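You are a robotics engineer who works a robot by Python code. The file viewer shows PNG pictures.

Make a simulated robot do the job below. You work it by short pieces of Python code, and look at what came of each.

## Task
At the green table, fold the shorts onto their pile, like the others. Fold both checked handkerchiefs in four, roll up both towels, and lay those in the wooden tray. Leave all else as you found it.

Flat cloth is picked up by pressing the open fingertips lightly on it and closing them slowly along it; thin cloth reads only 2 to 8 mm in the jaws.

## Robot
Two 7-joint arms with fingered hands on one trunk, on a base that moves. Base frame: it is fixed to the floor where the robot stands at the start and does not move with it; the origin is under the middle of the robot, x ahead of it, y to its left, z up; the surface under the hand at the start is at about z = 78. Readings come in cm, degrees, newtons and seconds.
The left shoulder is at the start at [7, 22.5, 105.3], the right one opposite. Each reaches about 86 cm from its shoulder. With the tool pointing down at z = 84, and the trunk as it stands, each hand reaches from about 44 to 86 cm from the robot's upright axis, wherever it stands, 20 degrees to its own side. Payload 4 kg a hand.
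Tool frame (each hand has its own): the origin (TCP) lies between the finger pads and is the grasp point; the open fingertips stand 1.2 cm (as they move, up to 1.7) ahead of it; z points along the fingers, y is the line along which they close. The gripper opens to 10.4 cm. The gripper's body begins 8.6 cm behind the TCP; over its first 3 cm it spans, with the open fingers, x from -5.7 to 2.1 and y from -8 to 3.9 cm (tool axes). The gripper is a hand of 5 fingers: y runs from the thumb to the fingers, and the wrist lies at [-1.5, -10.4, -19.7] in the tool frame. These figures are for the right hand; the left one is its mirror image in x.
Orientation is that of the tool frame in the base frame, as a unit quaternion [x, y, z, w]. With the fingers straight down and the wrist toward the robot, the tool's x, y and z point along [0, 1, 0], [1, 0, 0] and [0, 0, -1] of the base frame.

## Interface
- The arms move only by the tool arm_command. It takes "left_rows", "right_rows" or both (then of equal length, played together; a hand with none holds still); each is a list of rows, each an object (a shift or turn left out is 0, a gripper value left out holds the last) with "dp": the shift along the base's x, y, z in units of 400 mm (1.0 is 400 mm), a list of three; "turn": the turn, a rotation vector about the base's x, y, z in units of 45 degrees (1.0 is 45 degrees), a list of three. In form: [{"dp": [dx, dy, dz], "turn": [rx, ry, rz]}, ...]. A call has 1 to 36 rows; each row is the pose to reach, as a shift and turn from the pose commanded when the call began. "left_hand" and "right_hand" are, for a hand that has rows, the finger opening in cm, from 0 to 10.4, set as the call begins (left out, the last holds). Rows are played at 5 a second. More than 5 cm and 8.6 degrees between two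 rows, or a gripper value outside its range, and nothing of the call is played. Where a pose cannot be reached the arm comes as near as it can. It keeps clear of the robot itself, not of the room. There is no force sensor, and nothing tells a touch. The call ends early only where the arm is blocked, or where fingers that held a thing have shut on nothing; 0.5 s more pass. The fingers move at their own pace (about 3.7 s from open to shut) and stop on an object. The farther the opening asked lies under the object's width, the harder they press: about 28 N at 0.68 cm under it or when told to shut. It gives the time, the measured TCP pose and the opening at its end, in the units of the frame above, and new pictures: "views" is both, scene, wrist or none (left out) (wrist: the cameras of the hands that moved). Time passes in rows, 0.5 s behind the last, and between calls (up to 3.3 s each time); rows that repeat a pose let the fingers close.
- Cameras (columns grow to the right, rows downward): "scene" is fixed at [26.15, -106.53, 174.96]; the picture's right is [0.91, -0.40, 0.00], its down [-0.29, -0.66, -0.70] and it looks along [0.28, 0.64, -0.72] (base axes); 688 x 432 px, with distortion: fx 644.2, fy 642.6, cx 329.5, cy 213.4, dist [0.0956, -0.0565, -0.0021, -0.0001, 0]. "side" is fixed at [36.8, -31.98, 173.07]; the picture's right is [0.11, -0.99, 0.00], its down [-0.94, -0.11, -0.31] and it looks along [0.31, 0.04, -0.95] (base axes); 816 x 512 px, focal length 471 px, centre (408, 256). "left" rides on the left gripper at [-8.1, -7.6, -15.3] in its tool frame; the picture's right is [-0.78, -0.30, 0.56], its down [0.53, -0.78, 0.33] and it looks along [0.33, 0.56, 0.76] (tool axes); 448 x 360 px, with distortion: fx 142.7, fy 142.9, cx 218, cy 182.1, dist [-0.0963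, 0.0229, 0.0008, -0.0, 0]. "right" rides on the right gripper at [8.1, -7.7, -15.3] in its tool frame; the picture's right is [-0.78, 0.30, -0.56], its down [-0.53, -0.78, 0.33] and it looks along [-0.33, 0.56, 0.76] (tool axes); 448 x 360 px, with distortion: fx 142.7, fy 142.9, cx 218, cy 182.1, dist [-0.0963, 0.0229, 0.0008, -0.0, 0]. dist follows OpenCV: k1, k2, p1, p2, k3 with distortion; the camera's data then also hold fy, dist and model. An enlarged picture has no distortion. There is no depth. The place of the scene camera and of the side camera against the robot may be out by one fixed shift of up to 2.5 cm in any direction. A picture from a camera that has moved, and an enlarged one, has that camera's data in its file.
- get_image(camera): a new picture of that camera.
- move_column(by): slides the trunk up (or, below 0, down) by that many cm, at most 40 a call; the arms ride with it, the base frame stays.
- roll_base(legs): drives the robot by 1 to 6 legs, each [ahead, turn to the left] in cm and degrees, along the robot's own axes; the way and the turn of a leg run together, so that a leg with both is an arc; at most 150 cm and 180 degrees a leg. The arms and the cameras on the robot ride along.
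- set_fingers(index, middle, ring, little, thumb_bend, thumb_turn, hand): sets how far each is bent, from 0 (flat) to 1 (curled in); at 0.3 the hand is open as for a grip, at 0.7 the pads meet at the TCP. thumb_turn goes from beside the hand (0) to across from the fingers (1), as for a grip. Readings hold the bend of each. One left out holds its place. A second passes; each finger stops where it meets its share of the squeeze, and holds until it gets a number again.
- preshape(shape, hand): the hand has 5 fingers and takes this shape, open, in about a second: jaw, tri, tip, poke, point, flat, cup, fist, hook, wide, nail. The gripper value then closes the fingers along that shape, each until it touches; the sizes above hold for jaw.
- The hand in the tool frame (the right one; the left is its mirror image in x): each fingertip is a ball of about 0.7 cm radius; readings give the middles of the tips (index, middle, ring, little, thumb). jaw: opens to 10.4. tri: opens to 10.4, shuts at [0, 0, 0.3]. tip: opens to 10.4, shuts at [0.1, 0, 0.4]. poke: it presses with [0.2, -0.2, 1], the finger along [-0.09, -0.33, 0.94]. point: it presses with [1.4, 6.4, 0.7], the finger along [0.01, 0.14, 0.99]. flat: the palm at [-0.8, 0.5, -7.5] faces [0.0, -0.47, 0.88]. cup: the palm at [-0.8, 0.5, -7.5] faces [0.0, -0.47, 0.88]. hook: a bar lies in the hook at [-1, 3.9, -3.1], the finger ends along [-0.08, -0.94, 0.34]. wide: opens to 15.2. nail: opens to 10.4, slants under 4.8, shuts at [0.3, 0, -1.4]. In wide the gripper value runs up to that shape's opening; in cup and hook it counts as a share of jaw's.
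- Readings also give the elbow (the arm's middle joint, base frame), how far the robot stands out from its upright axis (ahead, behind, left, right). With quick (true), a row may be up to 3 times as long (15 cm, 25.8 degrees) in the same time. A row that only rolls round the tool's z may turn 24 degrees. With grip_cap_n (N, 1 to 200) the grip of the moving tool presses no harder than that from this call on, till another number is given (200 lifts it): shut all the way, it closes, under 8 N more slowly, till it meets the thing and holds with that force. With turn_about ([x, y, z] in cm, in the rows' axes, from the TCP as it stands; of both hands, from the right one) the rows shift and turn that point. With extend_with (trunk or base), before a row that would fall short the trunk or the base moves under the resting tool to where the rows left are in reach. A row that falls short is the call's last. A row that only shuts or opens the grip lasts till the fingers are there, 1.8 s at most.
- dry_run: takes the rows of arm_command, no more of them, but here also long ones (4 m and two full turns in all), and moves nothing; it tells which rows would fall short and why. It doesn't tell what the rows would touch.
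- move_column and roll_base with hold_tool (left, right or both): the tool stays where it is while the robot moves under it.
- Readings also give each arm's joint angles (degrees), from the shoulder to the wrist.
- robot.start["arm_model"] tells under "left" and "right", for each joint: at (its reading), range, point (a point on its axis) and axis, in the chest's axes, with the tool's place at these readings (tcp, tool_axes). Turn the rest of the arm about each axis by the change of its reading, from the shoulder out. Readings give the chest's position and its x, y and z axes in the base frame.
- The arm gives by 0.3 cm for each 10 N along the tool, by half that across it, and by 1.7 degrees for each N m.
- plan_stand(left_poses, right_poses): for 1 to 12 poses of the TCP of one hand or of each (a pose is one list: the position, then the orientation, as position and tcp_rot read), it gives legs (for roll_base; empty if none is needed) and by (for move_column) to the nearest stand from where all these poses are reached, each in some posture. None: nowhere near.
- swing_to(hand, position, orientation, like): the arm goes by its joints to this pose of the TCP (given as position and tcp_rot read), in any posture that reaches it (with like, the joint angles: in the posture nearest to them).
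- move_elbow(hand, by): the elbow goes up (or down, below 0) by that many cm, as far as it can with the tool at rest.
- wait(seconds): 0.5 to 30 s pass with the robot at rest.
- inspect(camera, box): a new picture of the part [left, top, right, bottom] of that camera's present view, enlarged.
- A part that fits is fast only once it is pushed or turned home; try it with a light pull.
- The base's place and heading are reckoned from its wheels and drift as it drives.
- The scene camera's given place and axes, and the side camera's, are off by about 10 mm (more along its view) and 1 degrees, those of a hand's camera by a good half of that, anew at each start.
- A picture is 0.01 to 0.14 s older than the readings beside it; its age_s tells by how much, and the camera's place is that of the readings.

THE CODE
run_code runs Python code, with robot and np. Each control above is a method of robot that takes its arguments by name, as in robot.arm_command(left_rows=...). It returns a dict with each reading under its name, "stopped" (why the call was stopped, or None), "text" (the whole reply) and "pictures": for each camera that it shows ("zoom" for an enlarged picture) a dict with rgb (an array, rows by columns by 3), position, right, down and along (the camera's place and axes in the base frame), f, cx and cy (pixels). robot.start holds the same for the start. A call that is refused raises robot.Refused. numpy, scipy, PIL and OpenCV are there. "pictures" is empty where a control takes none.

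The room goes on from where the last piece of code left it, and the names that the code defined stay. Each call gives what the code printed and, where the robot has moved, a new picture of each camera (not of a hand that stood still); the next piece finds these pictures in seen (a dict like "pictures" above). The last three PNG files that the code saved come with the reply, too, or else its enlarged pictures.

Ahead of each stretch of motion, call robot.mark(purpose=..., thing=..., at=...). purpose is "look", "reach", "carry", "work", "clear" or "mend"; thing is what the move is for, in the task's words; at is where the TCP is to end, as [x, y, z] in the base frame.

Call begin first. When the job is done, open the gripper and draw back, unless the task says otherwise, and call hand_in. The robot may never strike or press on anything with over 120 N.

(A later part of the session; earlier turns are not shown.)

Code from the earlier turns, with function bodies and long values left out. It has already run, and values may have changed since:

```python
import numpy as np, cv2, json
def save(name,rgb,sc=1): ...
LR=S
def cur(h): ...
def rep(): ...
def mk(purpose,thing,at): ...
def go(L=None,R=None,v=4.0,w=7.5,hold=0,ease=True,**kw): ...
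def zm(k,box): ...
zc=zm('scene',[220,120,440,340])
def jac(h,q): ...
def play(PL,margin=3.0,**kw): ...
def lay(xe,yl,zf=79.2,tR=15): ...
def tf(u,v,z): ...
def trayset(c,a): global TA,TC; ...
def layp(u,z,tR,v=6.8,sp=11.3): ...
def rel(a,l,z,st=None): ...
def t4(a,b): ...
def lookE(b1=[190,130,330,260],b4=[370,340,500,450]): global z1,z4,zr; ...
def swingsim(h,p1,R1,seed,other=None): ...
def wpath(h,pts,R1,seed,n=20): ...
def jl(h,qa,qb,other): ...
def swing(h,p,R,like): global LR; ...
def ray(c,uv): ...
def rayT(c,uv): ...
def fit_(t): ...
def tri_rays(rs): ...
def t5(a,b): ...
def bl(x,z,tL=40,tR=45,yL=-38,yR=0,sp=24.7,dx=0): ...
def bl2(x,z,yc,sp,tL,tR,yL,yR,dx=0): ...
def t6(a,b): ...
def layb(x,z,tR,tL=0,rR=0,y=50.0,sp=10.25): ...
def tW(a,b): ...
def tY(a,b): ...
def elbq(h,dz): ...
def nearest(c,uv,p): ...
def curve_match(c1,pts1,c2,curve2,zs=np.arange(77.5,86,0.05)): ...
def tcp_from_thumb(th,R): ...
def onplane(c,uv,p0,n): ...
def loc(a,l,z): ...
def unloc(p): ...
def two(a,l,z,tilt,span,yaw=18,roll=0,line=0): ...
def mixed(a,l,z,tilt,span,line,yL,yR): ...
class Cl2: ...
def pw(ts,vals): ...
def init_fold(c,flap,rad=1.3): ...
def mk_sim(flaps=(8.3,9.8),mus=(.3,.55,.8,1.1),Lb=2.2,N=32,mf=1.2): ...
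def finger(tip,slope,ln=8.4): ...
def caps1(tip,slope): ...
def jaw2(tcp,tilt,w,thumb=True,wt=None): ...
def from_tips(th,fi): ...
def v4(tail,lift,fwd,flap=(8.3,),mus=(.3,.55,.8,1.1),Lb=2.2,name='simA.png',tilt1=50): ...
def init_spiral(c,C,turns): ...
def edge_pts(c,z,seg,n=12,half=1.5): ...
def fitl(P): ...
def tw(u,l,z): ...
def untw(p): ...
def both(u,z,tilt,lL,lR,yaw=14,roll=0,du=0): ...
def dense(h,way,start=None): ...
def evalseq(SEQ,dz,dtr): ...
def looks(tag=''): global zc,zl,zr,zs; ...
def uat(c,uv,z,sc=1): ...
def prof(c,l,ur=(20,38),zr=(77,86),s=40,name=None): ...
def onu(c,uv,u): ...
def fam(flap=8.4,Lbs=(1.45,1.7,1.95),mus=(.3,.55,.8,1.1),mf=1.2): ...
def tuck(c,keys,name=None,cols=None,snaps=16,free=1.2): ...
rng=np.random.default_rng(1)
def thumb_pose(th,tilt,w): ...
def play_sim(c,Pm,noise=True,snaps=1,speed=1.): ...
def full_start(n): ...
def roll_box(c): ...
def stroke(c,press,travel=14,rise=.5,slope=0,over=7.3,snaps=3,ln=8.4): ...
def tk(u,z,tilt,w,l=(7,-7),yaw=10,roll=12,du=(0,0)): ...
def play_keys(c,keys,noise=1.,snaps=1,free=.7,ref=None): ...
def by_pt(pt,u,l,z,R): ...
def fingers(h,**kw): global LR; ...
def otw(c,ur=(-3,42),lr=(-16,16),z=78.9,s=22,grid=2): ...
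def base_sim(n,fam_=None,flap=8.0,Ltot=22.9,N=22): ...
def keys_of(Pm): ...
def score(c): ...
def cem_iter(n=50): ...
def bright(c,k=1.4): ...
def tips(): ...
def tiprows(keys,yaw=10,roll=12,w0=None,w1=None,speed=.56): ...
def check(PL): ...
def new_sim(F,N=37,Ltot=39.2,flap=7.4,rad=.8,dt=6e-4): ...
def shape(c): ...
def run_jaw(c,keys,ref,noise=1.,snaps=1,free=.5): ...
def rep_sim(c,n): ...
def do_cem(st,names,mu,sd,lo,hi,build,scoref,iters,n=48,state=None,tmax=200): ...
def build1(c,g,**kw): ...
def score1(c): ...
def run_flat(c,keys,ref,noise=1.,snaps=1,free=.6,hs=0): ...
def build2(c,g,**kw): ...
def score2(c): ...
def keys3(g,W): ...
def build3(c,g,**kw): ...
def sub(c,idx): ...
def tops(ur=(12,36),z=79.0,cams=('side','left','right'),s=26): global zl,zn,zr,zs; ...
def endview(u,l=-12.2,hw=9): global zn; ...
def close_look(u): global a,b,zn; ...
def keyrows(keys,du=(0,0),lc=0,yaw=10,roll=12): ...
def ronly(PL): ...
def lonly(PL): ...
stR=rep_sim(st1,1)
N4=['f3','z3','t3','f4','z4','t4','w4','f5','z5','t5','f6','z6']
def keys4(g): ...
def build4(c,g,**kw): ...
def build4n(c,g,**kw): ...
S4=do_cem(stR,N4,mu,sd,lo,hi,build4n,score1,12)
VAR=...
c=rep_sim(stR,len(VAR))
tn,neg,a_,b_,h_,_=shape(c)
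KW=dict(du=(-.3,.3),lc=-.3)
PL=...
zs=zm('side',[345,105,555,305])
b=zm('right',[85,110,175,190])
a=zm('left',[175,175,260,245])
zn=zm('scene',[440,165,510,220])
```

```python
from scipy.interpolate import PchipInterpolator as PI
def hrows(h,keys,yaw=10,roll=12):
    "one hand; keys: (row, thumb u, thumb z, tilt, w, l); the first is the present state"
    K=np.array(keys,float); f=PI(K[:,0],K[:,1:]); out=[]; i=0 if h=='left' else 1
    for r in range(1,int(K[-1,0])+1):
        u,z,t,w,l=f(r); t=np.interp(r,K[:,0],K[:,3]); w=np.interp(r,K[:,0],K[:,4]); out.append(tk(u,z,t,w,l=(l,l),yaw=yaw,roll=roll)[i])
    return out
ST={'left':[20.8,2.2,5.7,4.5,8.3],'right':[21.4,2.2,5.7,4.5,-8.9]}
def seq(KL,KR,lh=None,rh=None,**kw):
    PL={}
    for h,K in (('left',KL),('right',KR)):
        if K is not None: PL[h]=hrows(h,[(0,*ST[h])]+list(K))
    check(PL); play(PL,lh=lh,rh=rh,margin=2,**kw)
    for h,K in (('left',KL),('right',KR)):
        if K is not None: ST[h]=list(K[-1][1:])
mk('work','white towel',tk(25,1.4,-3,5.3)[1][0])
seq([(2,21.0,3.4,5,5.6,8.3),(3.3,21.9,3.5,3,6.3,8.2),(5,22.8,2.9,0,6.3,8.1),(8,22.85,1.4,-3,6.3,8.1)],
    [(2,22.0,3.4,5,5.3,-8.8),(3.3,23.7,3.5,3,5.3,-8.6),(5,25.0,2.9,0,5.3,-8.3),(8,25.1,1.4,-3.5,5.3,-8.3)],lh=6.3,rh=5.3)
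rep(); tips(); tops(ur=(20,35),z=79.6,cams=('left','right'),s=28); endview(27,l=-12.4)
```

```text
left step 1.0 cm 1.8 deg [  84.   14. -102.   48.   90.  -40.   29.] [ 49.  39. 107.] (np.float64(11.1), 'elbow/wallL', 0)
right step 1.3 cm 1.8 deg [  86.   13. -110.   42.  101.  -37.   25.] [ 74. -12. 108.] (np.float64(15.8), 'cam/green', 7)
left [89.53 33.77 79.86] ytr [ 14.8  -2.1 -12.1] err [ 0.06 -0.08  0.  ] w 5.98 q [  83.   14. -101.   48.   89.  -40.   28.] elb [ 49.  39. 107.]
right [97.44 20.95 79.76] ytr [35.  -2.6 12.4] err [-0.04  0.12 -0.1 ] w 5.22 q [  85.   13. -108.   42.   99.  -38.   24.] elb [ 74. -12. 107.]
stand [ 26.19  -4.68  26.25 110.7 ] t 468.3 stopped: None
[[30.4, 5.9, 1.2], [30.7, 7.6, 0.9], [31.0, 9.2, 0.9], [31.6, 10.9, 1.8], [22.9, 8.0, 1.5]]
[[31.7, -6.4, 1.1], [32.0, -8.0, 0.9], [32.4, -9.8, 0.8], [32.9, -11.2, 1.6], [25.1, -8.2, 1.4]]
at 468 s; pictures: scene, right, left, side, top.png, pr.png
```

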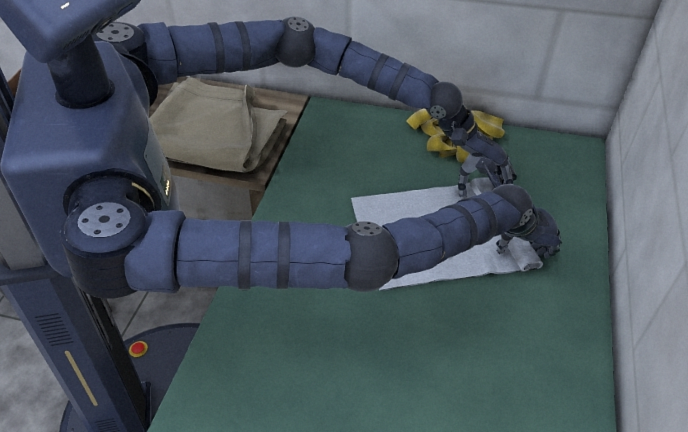

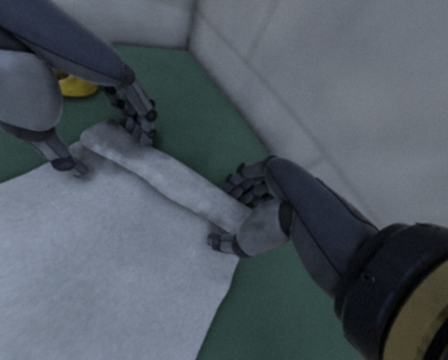

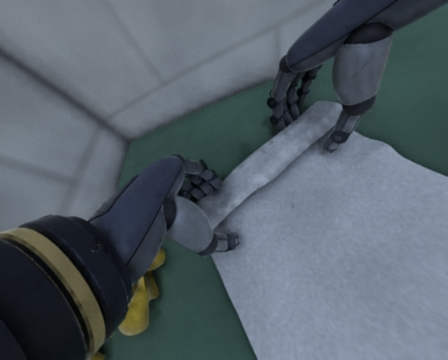

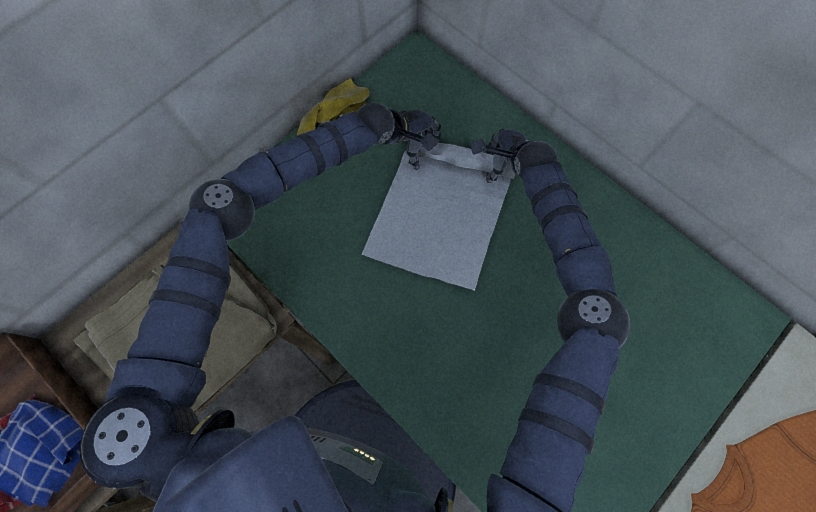

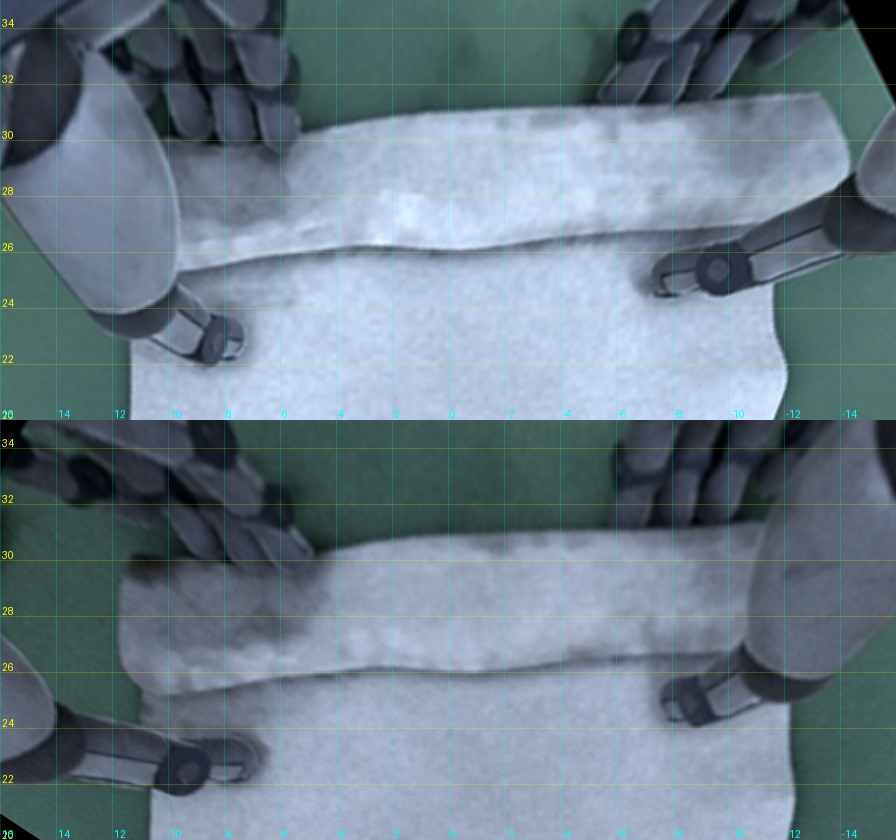

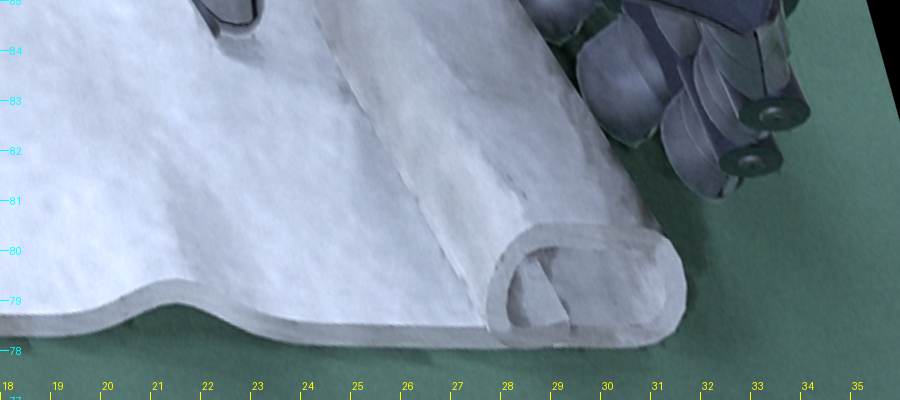

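```python
seq([(2,25.1,2.0,-2,4.9,8.1),(4,26.3,1.4,-3,3.8,8.1),(8.6,28.4,1.38,-3,1.2,8.1),(9,28.4,1.38,-3,1.2,8.1)],
    [(7.3,29.1,1.35,-3,1.2,-8.3),(9,29.1,1.35,-3,1.2,-8.3)],lh=1.1,rh=1.1)
rep(); tips(); close_look(29); endview(29,l=-12.4); tops(ur=(21,36),z=79.6,cams=('side',),s=26)
```

```text
left step 1.1 cm 0.6 deg [ 81.   8. -97.  32.  95. -41.  16.] [ 50.  35. 105.] (np.float64(15.7), 'cam/green', 8)
right step 0.7 cm 0.4 deg [  83.   10. -105.   33.  102.  -38.   18.] [ 73. -11. 106.] (np.float64(15.3), 'wrist/wallB', 4)
left [92.11 35.45 80.02] ytr [ 15.2  -1.  -11.8] err [ 0.09 -0.12  0.05] w 0.68 q [ 81.   8. -96.  32.  94. -41.  16.] elb [ 51.  35. 105.]
right [99.39 21.39 79.89] ytr [34.8 -1.2 11.9] err [-0.05  0.07 -0.05] w 0.97 q [  83.    9. -105.   33.  101.  -38.   18.] elb [ 73. -10. 106.]
stand [ 26.17  -4.7   26.25 110.7 ] t 470.5 stopped: None
[[30.7, 7.0, 1.5], [31.0, 8.5, 1.1], [30.9, 10.3, 1.1], [31.3, 11.9, 2.1], [28.8, 7.8, 1.6]]
[[31.5, -7.2, 1.5], [31.8, -8.8, 1.1], [31.5, -10.6, 1.1], [32.0, -12.3, 2.0], [29.4, -8.1, 1.5]]
at 471 s; pictures: scene, right, left, side, a.png, pr.png, top.png
```

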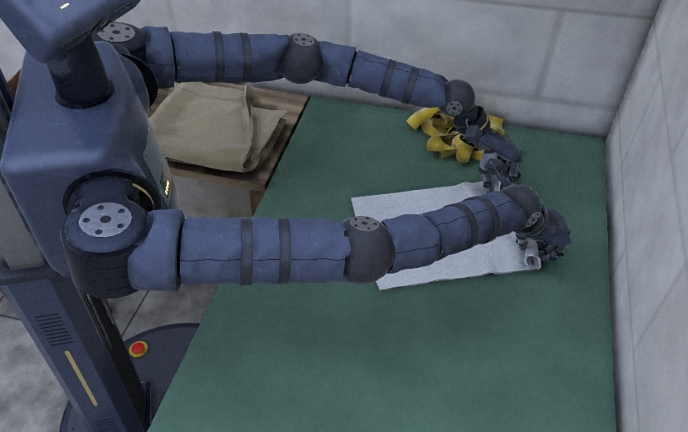

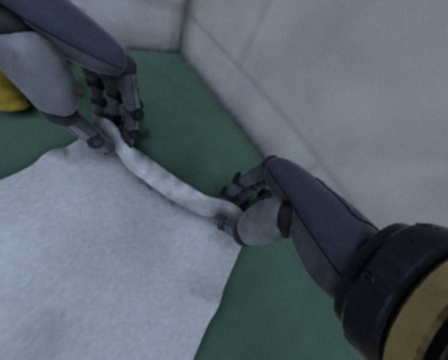

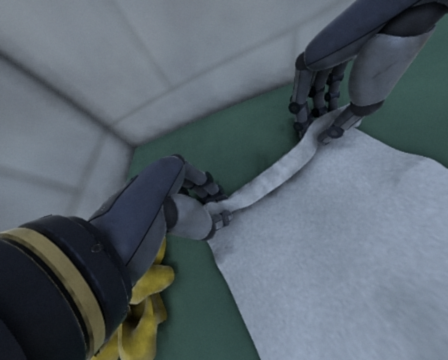

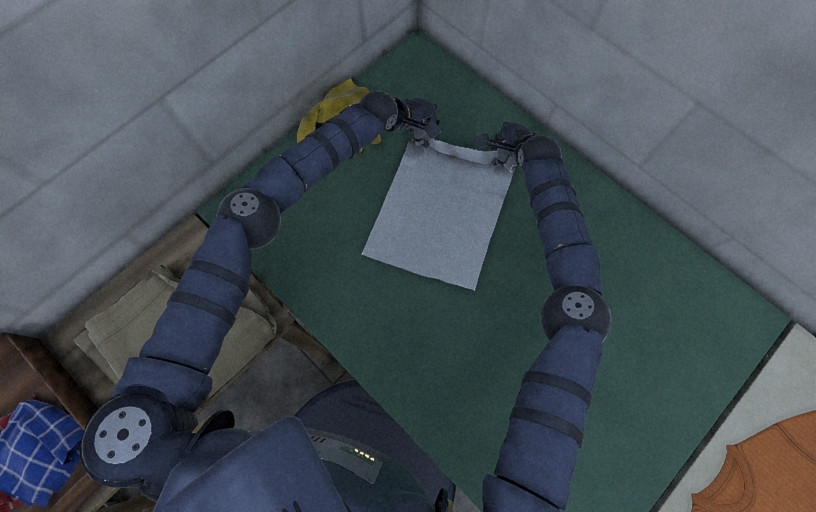

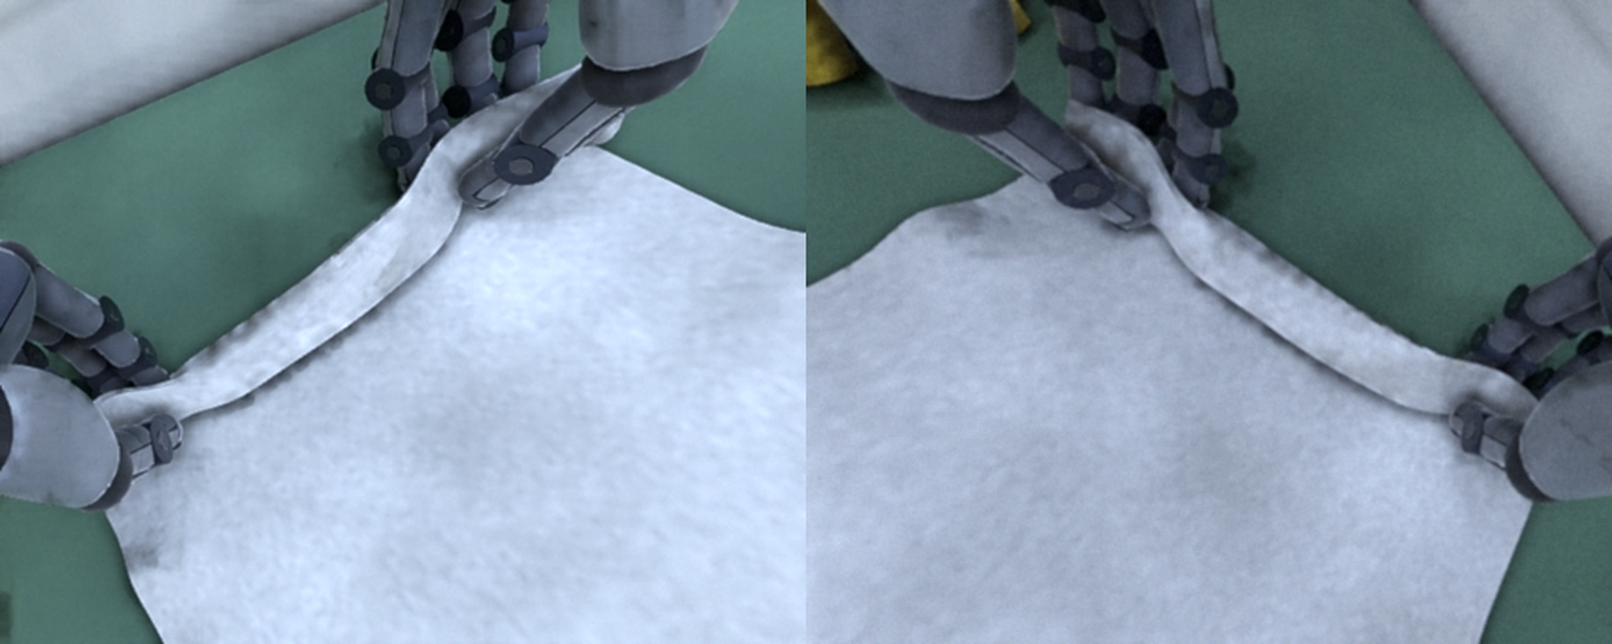

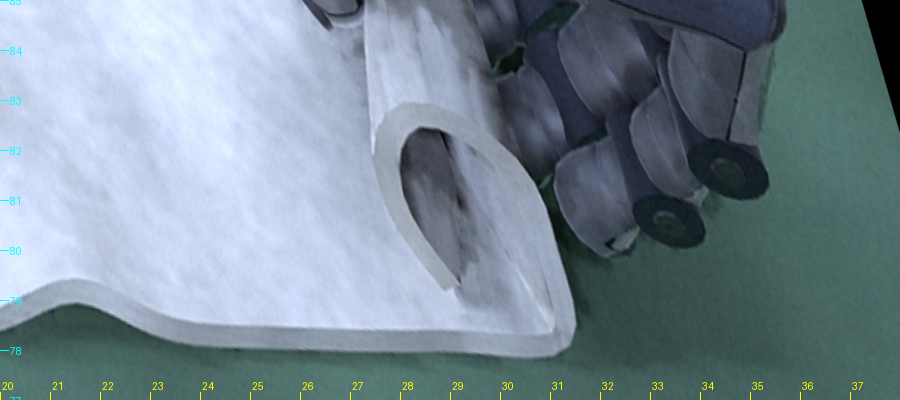

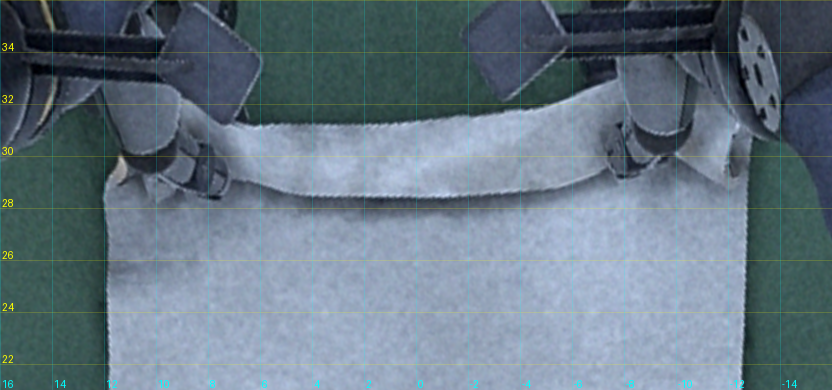

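```python
FAM=np.array([[2.05,.6,1.3,.10,.5],[2.1,.9,1.0,.15,.4],[2.2,.7,1.4,.06,.6],[2.25,1.0,1.3,.12,.5],[2.35,.6,1.0,.10,.7],[2.35,.85,1.5,.15,.45]])
st1=new_sim(FAM,N=25,Ltot=26.5,flap=7.1); print(np.round(shape(st1),1)[[0,2,3,4]])
c=rep_sim(st1,1); REF=shape(c)[3].copy()
run_jaw(c,[(0,1.5,2.5,2.9,6),(.3,1.5,.95,1.2,6),(1.9,.2,1.15,1.2,.8),(2.5,-.5,3.2,2.5,.8),(3.1,-2.0,4.1,2.7,.8),(3.5,-2.95,3.55,2.15,.8),(4.3,-1.6,2.3,2.05,.8),(5.6,-1.3,2.5,2.0,4.4),(6.4,-5.3,2.65,2.05,4.4),(6.6,-5.7,2.8,2.25,4.4)],REF,noise=0,free=0,snaps=1)
run_jaw(c,[(0,-5.7,2.8,2.25,4.4),(.4,-4.2,4,3.4,5.3),(1,-1.2,2.9,2.9,5.3),(1.6,-1.1,.9,1.4,5.3),(2.1,-1.1,.9,1.4,5.3)],REF,noise=0,free=0,snaps=1)
run_jaw(c,[(0,-1.1,.9,1.4,5.3),(1.5,-1.3,1.2,1.45,.9),(1.8,-1.3,1.2,1.45,.9)],REF,noise=0,free=0,snaps=3)
c.draw('simA.png',xr=(10,23),h=6,sc=14); print(REF)
```

```text
[[192.1 196.3 198.9 199.8 203.4 201.6]
 [ 14.8  14.8  14.9  14.9  14.9  14.9]
 [ 20.4  20.4  20.3  20.3  20.3  20.3]
 [  2.    2.1   2.2   2.1   2.2   2.2]]
[20.35 20.36 20.3  20.35 20.33 20.32]
at 471 s; pictures: simA.png
```

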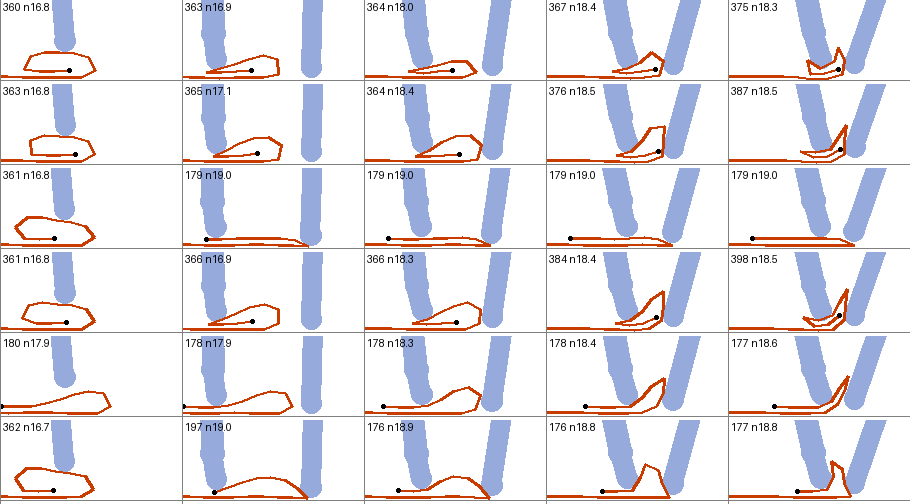

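```python
def init_round(c,C,inner):
    for b in range(c.nb):
        r=C[b]/2/np.pi; sarr=np.arange(c.N+1)*c.l; S=C[b]+inner[b]; s0=sarr[-1]-S; q=sarr-s0
        ph=np.minimum(q,C[b])/r; rr=r-.25*np.clip(q/C[b],0,1)
        c.x[b]=np.where(q<0,sarr+0j,np.where(q<C[b],s0+1j*(r+.25*np.clip(q/C[b],0,1))-1j*rr*np.exp(1j*ph),s0+.5j+(q-C[b])))+1j*c.t/2
    c.v[:]=0; c.sg[:]=0; c.ss[:]=0; e=np.diff(c.x,axis=1); c.tf=np.angle(e[:,1:]/e[:,:-1])*0
FAM=np.array([[2.0,.6,1.3,.10,.5],[2.1,.9,1.0,.15,.4],[2.0,.7,1.4,.06,.6],[2.15,1.0,1.3,.12,.5],[2.2,.7,1.0,.16,.7],[2.25,.85,1.5,.15,.45]])
stO=new_sim(FAM,N=26,Ltot=27.5); init_round(stO,np.array([10.2,10.4,10.6,10.3,10.8,10.8]),np.full(6,.3)); stO.run(1.5,None,1); print(np.round(shape(stO),1)); print((stO.x[:,-1].real-shape(stO)[2]).round(1))
stO.draw('simB.png',xr=(10,23),h=5,sc=14); stO.log=[]
N5=['tu1','t1','f1','z1','tu2','t2','z2','w2','f3','z3','t3','f3b','z3b','t3b','f4','z4','t4','w4','f5','z5','t5']
def keys5(g):
    w1=np.clip(g['f1']-g['tu1']-1.5,1,10.4); f2=g['tu2']+np.sqrt(np.maximum((g['w2']+1.5)**2-(g['z2']-g['t2'])**2,1))
    return [(0,g['f1'],g['z1']+3,g['t1']+3,w1),(.35,g['f1'],g['z1'],g['t1'],w1),(1.2,f2,g['z2'],g['t2'],g['w2']),(1.7,g['f3'],g['z3'],g['t3'],g['w2']),(2.1,g['f3b'],g['z3b'],g['t3b'],g['w2']),(2.9,g['f4'],g['z4'],g['t4'],g['w4']),(3.5,g['f5'],g['z5'],g['t5'],g['w4']),(3.8,g['f5'],g['z5']+2.5,g['t5']+2.5,g['w4'])]
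def build5(c,g,**kw):
    tn,neg,a,b,h,_=shape(c); c.x00=c.x[:,0].real.copy(); c.tn0=np.maximum(tn,355); c.W0=b-a+.3
    run_jaw(c,keys5(g),b,**{'noise':.8,**kw})
mu=[-2,1.9,1.3,.9,-3.6,1.7,1.0,1.2,-2.2,3.8,3.0,-4,3.0,2.1,-4,3,2.1,4.3,-7.5,3]; mu=mu+[2.2]
sd=[.8,.2,.3,.15,.8,.2,.3,.4,.8,.7,.6,.9,.6,.3,.9,.5,.2,.6,1.,.4,.2]
lo=[-5,1.45,.75,.8,-6,1.4,.8,.7,-7,1,1.75,-8,1,1.8,-9,1.2,1.85,3,-12,2,1.85]; hi=[-.8,3.5,2.5,2.5,-1,3.5,3,3.5,2,8,7,1,7,6,1,6,5,7,0,6,5]; ARG5=(mu,sd,lo,hi)
S5=do_cem(stO,N5,mu,sd,lo,hi,build5,score2,14,tmax=280)
c=rep_sim(stO,2); build5(c,dict(zip(N5,S5['mu'])),snaps=19); print(np.round(score2(c),2)); c.draw('simA.png',xr=(7,21),h=6.5,sc=9,cols=[1,3,5,7,9,12,14,17,19])
```

```text
[[356.3 211.1 355.7 209.8 216.9 217.2]
 [  2.    2.2   1.6   1.9   1.2   1.3]
 [ 15.1  17.   14.6  17.1  16.7  16.6]
 [ 19.2  22.1  19.   22.1  21.7  21.6]
 [  3.3   2.2   3.2   2.2   2.4   2.4]
 [ 19.   22.2  19.   22.2  21.2  21.2]]
[2.1 0.2 2.1 0.2 0.2 0.2]
cand -0.44 best 0.04 elite -0.29 all -0.44 | cand -0.31 best 0.02 elite -0.13 all -0.39 | cand -0.19 best 0.02 elite -0.03 all -0.23 | cand 0.01 best 0.03 elite 0.01 all -0.13 | cand -0.00 best 0.10 elite 0.02 all -0.09 | cand 0.02 best 0.03 elite 0.02 all -0.06 | cand 0.02 best 0.03 elite 0.02 all -0.05 | cand 0.03 best 0.12 elite 0.03 all -0.07 | cand -0.05 best 0.12 elite 0.06 all -0.01 | cand 0.05 best 0.10 elite 0.04 all -0.01 | cand 0.03 best 0.12 elite 0.05 all -0.01 | cand 0.03 best 0.11 elite 0.04 all -0.01 | cand 0.02 best 0.11 elite 0.05 all -0.00 | cand 0.03 best 0.12 elite 0.05 all -0.01 | 
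{'tu1': -3.64, 't1': 1.97, 'f1': 1.24, 'z1': 0.9, 'tu2': -2.65, 't2': 1.59, 'z2': 1.32, 'w2': 1.04, 'f3': -1.96, 'z3': 4.36, 't3': 2.55, 'f3b': -2.99, 'z3b': 3.68, 't3b': 2.02, 'f4': -4.08, 'z4': 3.62, 't4': 2.14, 'w4': 3.8, 'f5': -8.4, 'z5': 2.69, 't5': 2.26}
[ 0.02 -0.43  0.03  0.05  0.04  0.04 -0.01  0.04  0.03  0.04  0.04  0.05]
at 471 s; pictures: simB.png, simA.png
```

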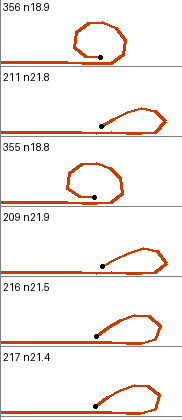

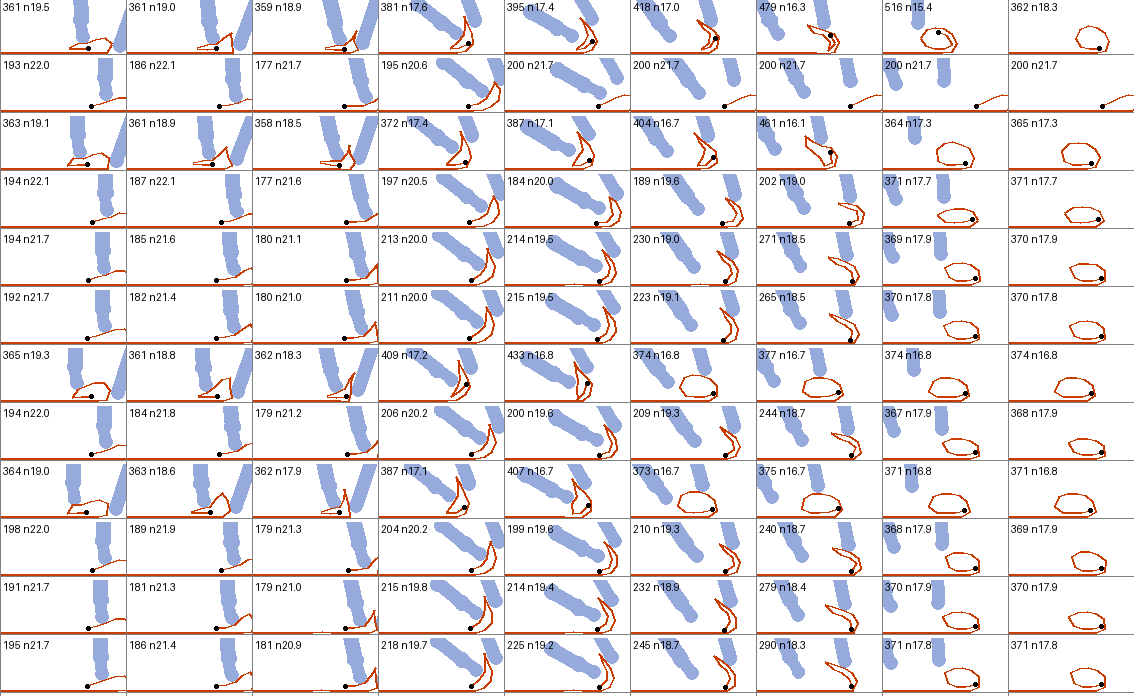

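```python
FAM=np.array([[1.8,.6,1.3,.10,.5],[1.9,.9,1.0,.15,.4],[1.95,.7,1.4,.06,.6],[2.0,1.0,1.3,.12,.5],[2.1,.7,1.0,.16,.7],[2.1,.85,1.5,.10,.45]])
stH=new_sim(FAM,N=27,Ltot=28.6)
poly=np.array([0+.225j,19+.225j,18.6+2.3j,18.1+4.0j,17.5+4.5j,17.2+3.6j,17.9+2.0j,17.9+.8j]); sl=np.r_[0,np.cumsum(np.abs(np.diff(poly)))]; sarr=np.arange(28)*stH.l+(sl[-1]-28.6)
xx=np.interp(sarr,sl,poly.real)+1j*np.interp(sarr,sl,poly.imag); xx=np.where(sarr<0,sarr+.225j,xx); stH.x[:]=xx; stH.v[:]=0; stH.ss[:]=0; stH.sg[:]=0; stH.tf[:]=0
stH.ref=np.full(6,19.2)
run_jaw(stH,[(0,.6,1.3,1.5,1.5),(.4,.2,1.3,1.5,.8),(.7,.2,1.3,1.5,.8)],stH.ref,noise=0,free=0); print(np.round(shape(stH),1)); stH.draw('simB.png',xr=(10,23),h=6,sc=12); stH.log=[]
N6=['f2','z2','t2','f3','z3','t3','f4','z4','t4','w4','f5','z5','t5','f6','z6']
def keys6(g):
    t6=np.maximum(g['t5'],g['z6']-.5)
    return [(0,.2,1.3,1.5,.8),(.6,g['f2'],g['z2'],g['t2'],.8),(1.1,g['f3'],g['z3'],g['t3'],.8),(2.2,g['f4'],g['z4'],g['t4'],g['w4']),(2.7,g['f5'],g['z5'],g['t5'],g['w4']),(3.2,g['f6'],g['z6'],t6,g['w4']),(3.5,g['f6'],g['z6']+3,t6+3,g['w4'])]
def build6(c,g,**kw):
    g=dict(g); c.x00=c.x[:,0].real.copy()
    if kw.pop('jit',True):
        for k in ('f4','f5','f6','z5','z6'): g[k]=g[k]+rng.uniform(-1,1,c.nb)*(.3 if k[0]=='f' else .12)
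    run_jaw(c,keys6(g),c.ref,noise=0,free=.9,**kw)
def score6(c):
    tn,neg,a,b,h,s0=shape(c); W=b-a; gap=np.where(tn>420,0,b-c.x[:,-1].real)
    return np.where(tn>335,1-.15*np.maximum(0,W-4.3)-.2*np.maximum(0,gap-.7)-.002*np.maximum(0,neg-40)+.5*(tn>450),0)-.002*np.maximum(0,c.fmax-40)-.1*np.maximum(0,c.x00-c.x[:,0].real-.3)
mu=[-1.2,3.3,2.3,-1.5,2.5,2.0,-1.5,2.7,2.0,4.6,-4.5,2.8,2.1,-7.5,2.7]; sd=[.7,.5,.3,.7,.5,.2,.8,.5,.2,.6,1,.4,.2,1.,.4]
lo=[-5,1.5,1.75,-6,1.5,1.8,-7,1.,1.9,3,-10,1.5,1.9,-13,2]; hi=[2,6,5,1,6,5,2,6,5,7,1,6,5,0,6]
S6=do_cem(stH,N6,mu,sd,lo,hi,build6,score6,12,tmax=250)
c=rep_sim(stH,2); build6(c,dict(zip(N6,S6['mu'])),snaps=14); print(np.round(score6(c),2)); c.draw('simA.png',xr=(8,22),h=6.5,sc=9,cols=[1,3,5,7,8,9,10,12,14]); stP=sub(c,list(range(12)))
```

```text
[[264.5 262.4 266.1 264.8 270.6 265.2]
 [ 56.2  47.1  52.3  49.1  41.1  43. ]
 [ 17.6  17.5  17.5  17.5  17.4  17.5]
 [ 19.1  19.1  19.1  19.1  19.1  19.1]
 [  4.7   4.7   4.7   4.7   4.8   4.7]
 [ 20.1  20.1  20.1  20.1  20.1  20.1]]
cand 0.42 best 0.81 elite 0.61 all 0.24 | cand 0.57 best 0.84 elite 0.76 all 0.49 | cand 0.71 best 0.88 elite 0.83 all 0.64 | cand 0.81 best 0.92 elite 0.86 all 0.76 | cand 0.87 best 0.93 elite 0.90 all 0.84 | cand 0.88 best 0.94 elite 0.92 all 0.87 | cand 0.91 best 0.97 elite 0.94 all 0.90 | cand 0.93 best 0.94 elite 0.94 all 0.90 | cand 0.92 best 0.95 elite 0.94 all 0.92 | cand 0.95 best 0.96 elite 0.95 all 0.92 | cand 0.94 best 0.97 elite 0.96 all 0.93 | cand 0.96 best 0.97 elite 0.96 all 0.94 | 
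{'f2': -2.05, 'z2': 2.7, 't2': 2.01, 'f3': 0.84, 'z3': 1.66, 't3': 2.01, 'f4': 1.74, 'z4': 2.36, 't4': 2.02, 'w4': 4.22, 'f5': -4.13, 'z5': 3.4, 't5': 2.13, 'f6': -6.95, 'z6': 3.25}
[0.91 0.98 0.98 0.93 0.98 0.97 0.91 0.99 0.98 0.93 0.99 0.95]
at 471 s; pictures: simB.png, simA.png
```

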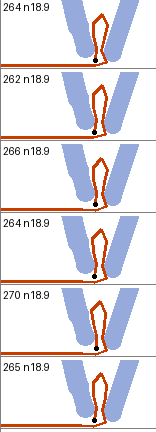

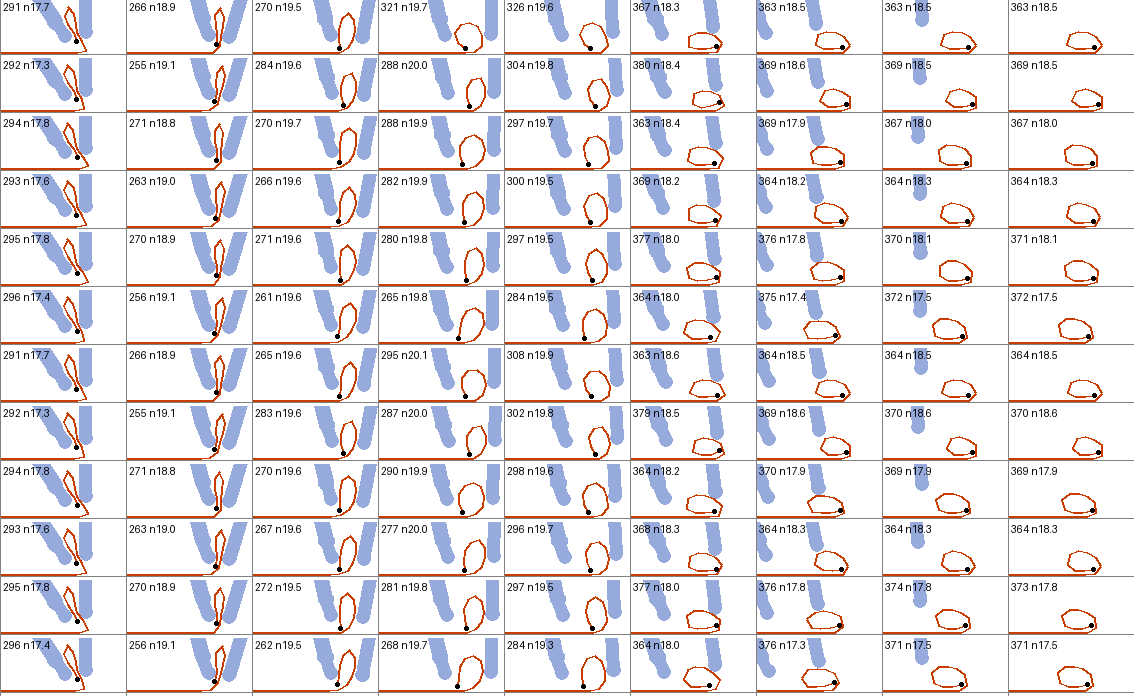

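```python
stP6=sub(stP,[0,1,2,3,4,5]); 
mu=[-3.8,1.9,1.25,.9,-2.4,1.55,1.1,1.2,-1.6,3.2,2.4,-2.0,2.6,2.0,-2,2.8,2.1,4.4,-7,3.0,2.3]
sd=[.7,.2,.3,.15,.6,.15,.3,.35,.8,.6,.5,.8,.5,.25,.8,.5,.2,.5,1.,.35,.2]; _,_,lo,hi=ARG5
S5=do_cem(stP6,N5,mu,sd,lo,hi,build5,score2,15,tmax=290)
c=rep_sim(stP6,2); build5(c,dict(zip(N5,S5['mu'])),snaps=19); print(np.round(score2(c),2)); c.draw('simA.png',xr=(7,21),h=6.5,sc=9,cols=[1,3,5,7,9,12,14,17,19])
```

```text
cand 0.19 best 0.33 elite 0.22 all -0.00 | cand 0.51 best 0.51 elite 0.35 all 0.07 | cand 0.39 best 0.51 elite 0.39 all 0.15 | cand 0.40 best 0.49 elite 0.42 all 0.18 | cand 0.42 best 0.50 elite 0.45 all 0.22 | cand 0.51 best 0.51 elite 0.45 all 0.25 | cand 0.52 best 0.52 elite 0.50 all 0.33 | cand 0.50 best 0.51 elite 0.49 all 0.36 | cand 0.50 best 0.51 elite 0.50 all 0.38 | cand 0.50 best 0.51 elite 0.49 all 0.34 | cand 0.51 best 0.52 elite 0.51 all 0.37 | cand 0.50 best 0.51 elite 0.50 all 0.39 | 
{'tu1': -4.12, 't1': 1.82, 'f1': 1.1, 'z1': 0.85, 'tu2': -2.02, 't2': 1.57, 'z2': 1.02, 'w2': 1.12, 'f3': -1.44, 'z3': 3.36, 't3': 2.23, 'f3b': -1.92, 'z3b': 2.84, 't3b': 1.96, 'f4': -2.85, 'z4': 3.25, 't4': 2.09, 'w4': 4.22, 'f5': -6.78, 'z5': 2.83, 't5': 2.38}
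[0.57 0.54 0.5  0.54 0.49 0.47 0.56 0.54 0.5  0.48 0.48 0.47]
at 471 s; pictures: simA.png
```

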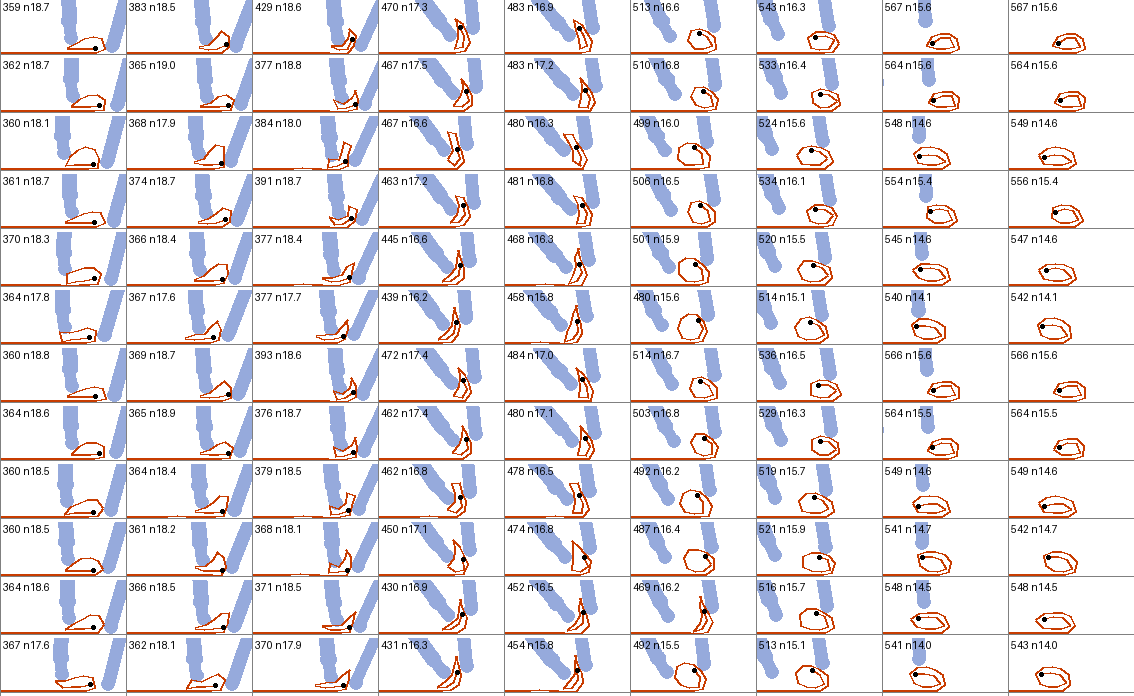

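```python
def fk_(r,b,f,fz,tz,w,l):
    "a key given by the fingertips: f from b, their height, the thumb's height, the opening"
    t=np.degrees(np.arcsin((fz-tz)/(w+1.5))); return (r,b+f-(w+1.5)*np.cos(np.radians(t)),tz,t,w,l)
ST={'left':[28.4,1.38,-3,1.2,8.1],'right':[29.1,1.35,-3,1.2,-8.3]}
bL,bR=30.8,31.45
mk('work','white towel',tk(20,2.1,5,4.4)[1][0])
seq([fk_(2,bL,-.1,2.1,2.0,1.2,8.1)],[fk_(2,bR,-.1,2.1,2.0,1.2,-8.3)])
seq(*[[fk_(6,b,.3,2.4,2.0,4.3,l),fk_(9,b,-2.0,2.95,2.1,4.3,l),fk_(11.5,b,-4.2,2.8,2.1,4.3,l),fk_(13,b,-5.5,2.7,2.1,4.3,l)] for b,l in ((bL,8.1),(bR,-8.3))],lh=4.4,rh=4.4)
rep(); tips(); close_look(27); endview(27,l=-12.5); tops(ur=(20,35),z=79.6,cams=('left','right'),s=26)
```

```text
left step 0.4 cm 2.6 deg [  83.   14. -101.   46.   86.  -34.   30.] [ 49.  38. 106.] (np.float64(15.6), 'elbow/wallL', 1)
right step 0.5 cm 2.6 deg [  87.   15. -111.   47.   92.  -30.   33.] [ 74. -14. 108.] (np.float64(15.7), 'wrist/green', 1)
left step 0.9 cm 1.5 deg [  89.   26. -111.   76.   59.  -32.   67.] [ 44.  44. 109.] (np.float64(10.5), 'elbow/wallL', 12)
right step 0.9 cm 1.5 deg [  97.   24. -124.   76.   60.  -26.   78.] [ 75. -19. 113.] (np.float64(15.0), 'wrist/green', 8)
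left [85.44 32.23 81.08] ytr [ 15.3   7.2 -12. ] err [ 0.05 -0.05  0.02] w 4.25 q [  88.   26. -110.   76.   58.  -33.   67.] elb [ 44.  44. 109.]
right [92.63 18.45 81.02] ytr [35.   6.9 12.1] err [ 0.02  0.12 -0.04] w 4.18 q [  94.   25. -119.   76.   59.  -28.   74.] elb [ 75. -20. 112.]
stand [ 26.2   -4.68  26.25 110.76] t 475.5 stopped: None
[[25.3, 6.6, 3.0], [25.5, 8.2, 2.6], [25.9, 10.0, 2.6], [26.0, 11.5, 3.6], [19.6, 8.1, 2.2]]
[[25.9, -6.8, 2.8], [26.1, -8.5, 2.5], [26.5, -10.1, 2.5], [26.9, -11.8, 3.4], [20.2, -8.2, 2.2]]
at 476 s; pictures: scene, right, left, side, a.png, pr.png, top.png
```

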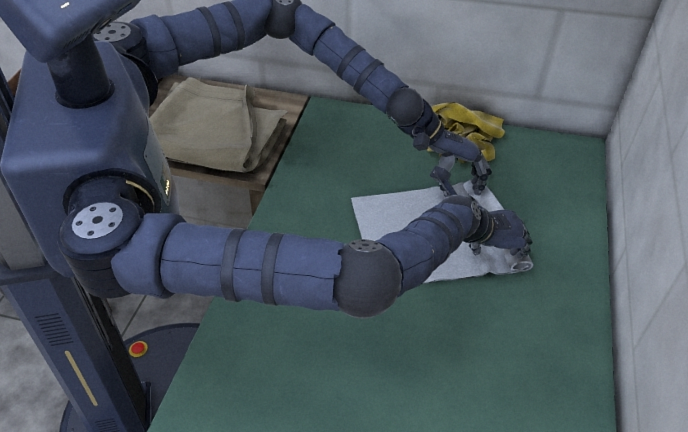

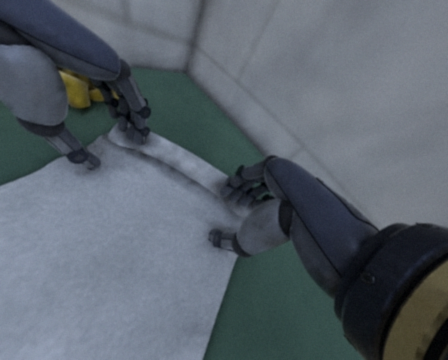

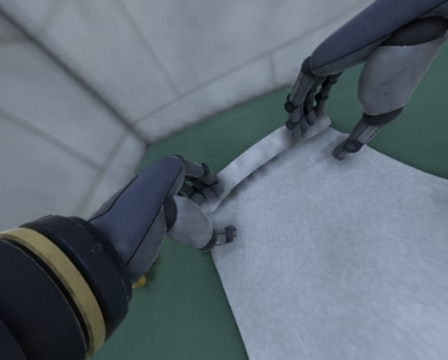

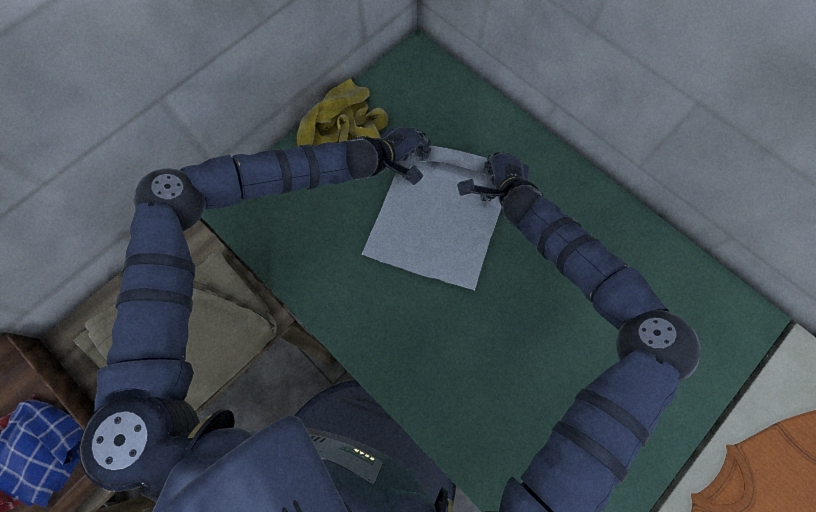

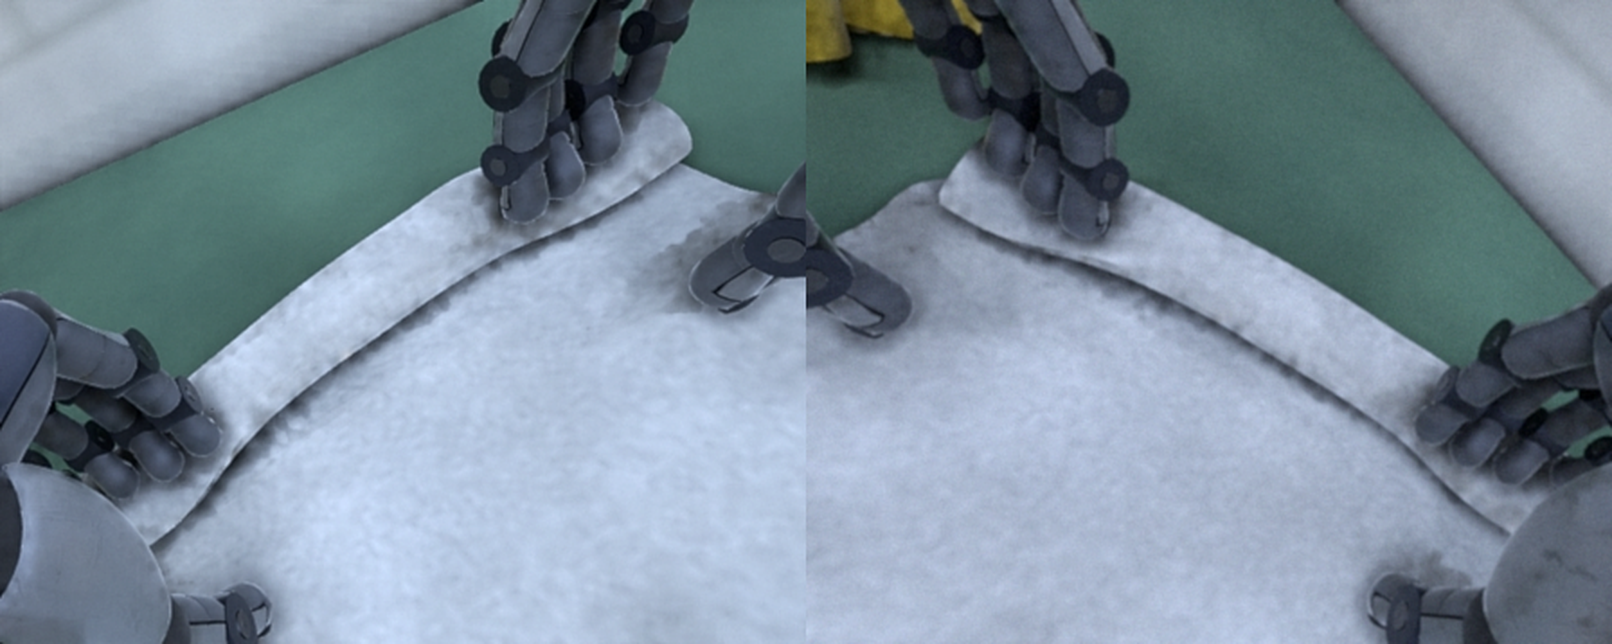

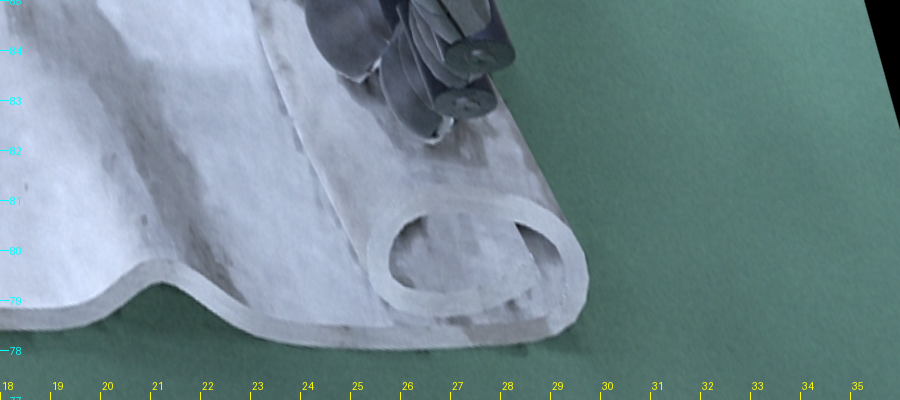

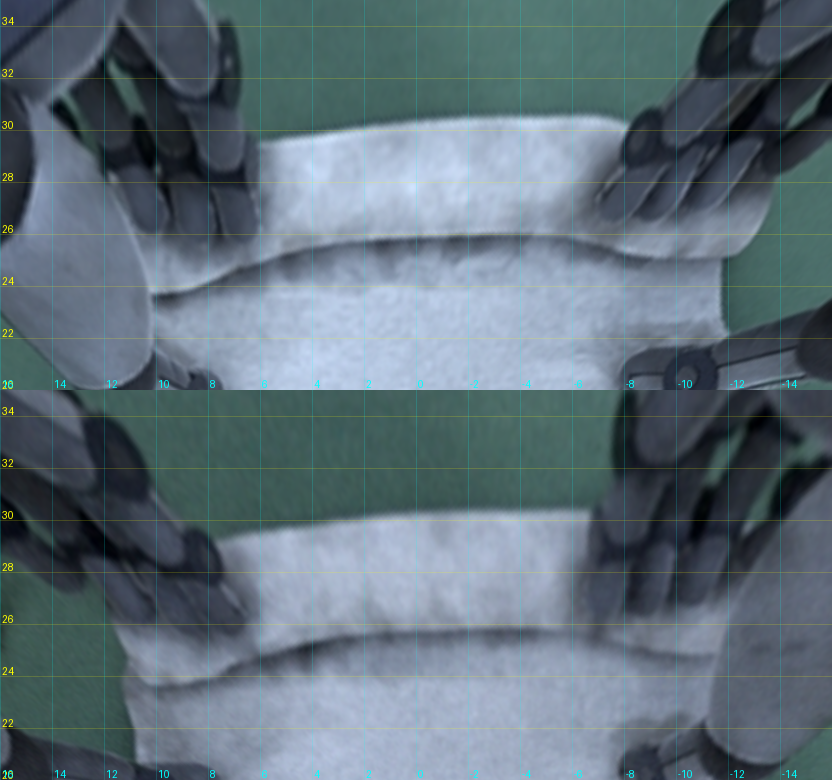

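```python
def shape_(h,s_):
    global LR
    LR=robot.preshape(shape=s_,hand=h)
    if LR['stopped']: print('STOPPED',LR['text'])
p0,Rr0=cur('right'); mk('work','white towel',p0+[0,0,3])
go(None,[(p0+[0,0,2.6],Rr0)],v=1.4,margin=2)
shape_('right','flat'); print(LR['right_fingertips'],LR['right_bend']); rep()
tops(ur=(18,36),z=79.6,cams=('left',),s=26); endview(28,l=-12.5)
zc=zm('scene',[440,180,590,290]); a=zm('left',[230,20,448,230]); save('a.png',np.hstack([bright(zc,1.3)[:360],bright(a,1.3)]),1.5)
```

```text
[[1.12, 9.09, -2.04], [-1.14, 10.03, -1.36], [-3.16, 9.21, -1.75], [-5.3, 7.17, -3.17], [4.6, 5.29, -4.57]] [0.05, 0.04, 0.05, 0.07, 0.72, 0.21]
left [85.44 32.22 81.09] ytr [ 15.2   7.2 -12. ] err [ 0.06 -0.06  0.03] w 4.25 q [  88.   26. -110.   76.   58.  -33.   67.] elb [ 44.  44. 109.]
right [92.6  18.44 83.55] ytr [35.   6.9 12.1] err [-0.01  0.1  -0.11] w 9.61 q [  98.   26. -120.   78.   64.  -29.   72.] elb [ 75. -20. 114.]
stand [ 26.19  -4.68  26.25 110.71] t 477.3 stopped: None
Traceback (most recent call last):
  File "code255", line 9, in <module>
    zc=zm('scene',[440,180,590,290]); a=zm('left',[230,20,448,230]); save('a.png',np.hstack([bright(zc,1.3)[:360],bright(a,1.3)]),1.5)
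                                                                                  ~~~~~~~~~^^^^^^^^^^^^^^^^^^^^^^^^^^^^^^^^^^^^^^
ValueError: all the input array dimensions except for the concatenation axis must match exactly, but along dimension 0, the array at index 0 has size 360 and the array at index 1 has size 358
at 477 s; pictures: scene, right, side, top.png, pr.png
```

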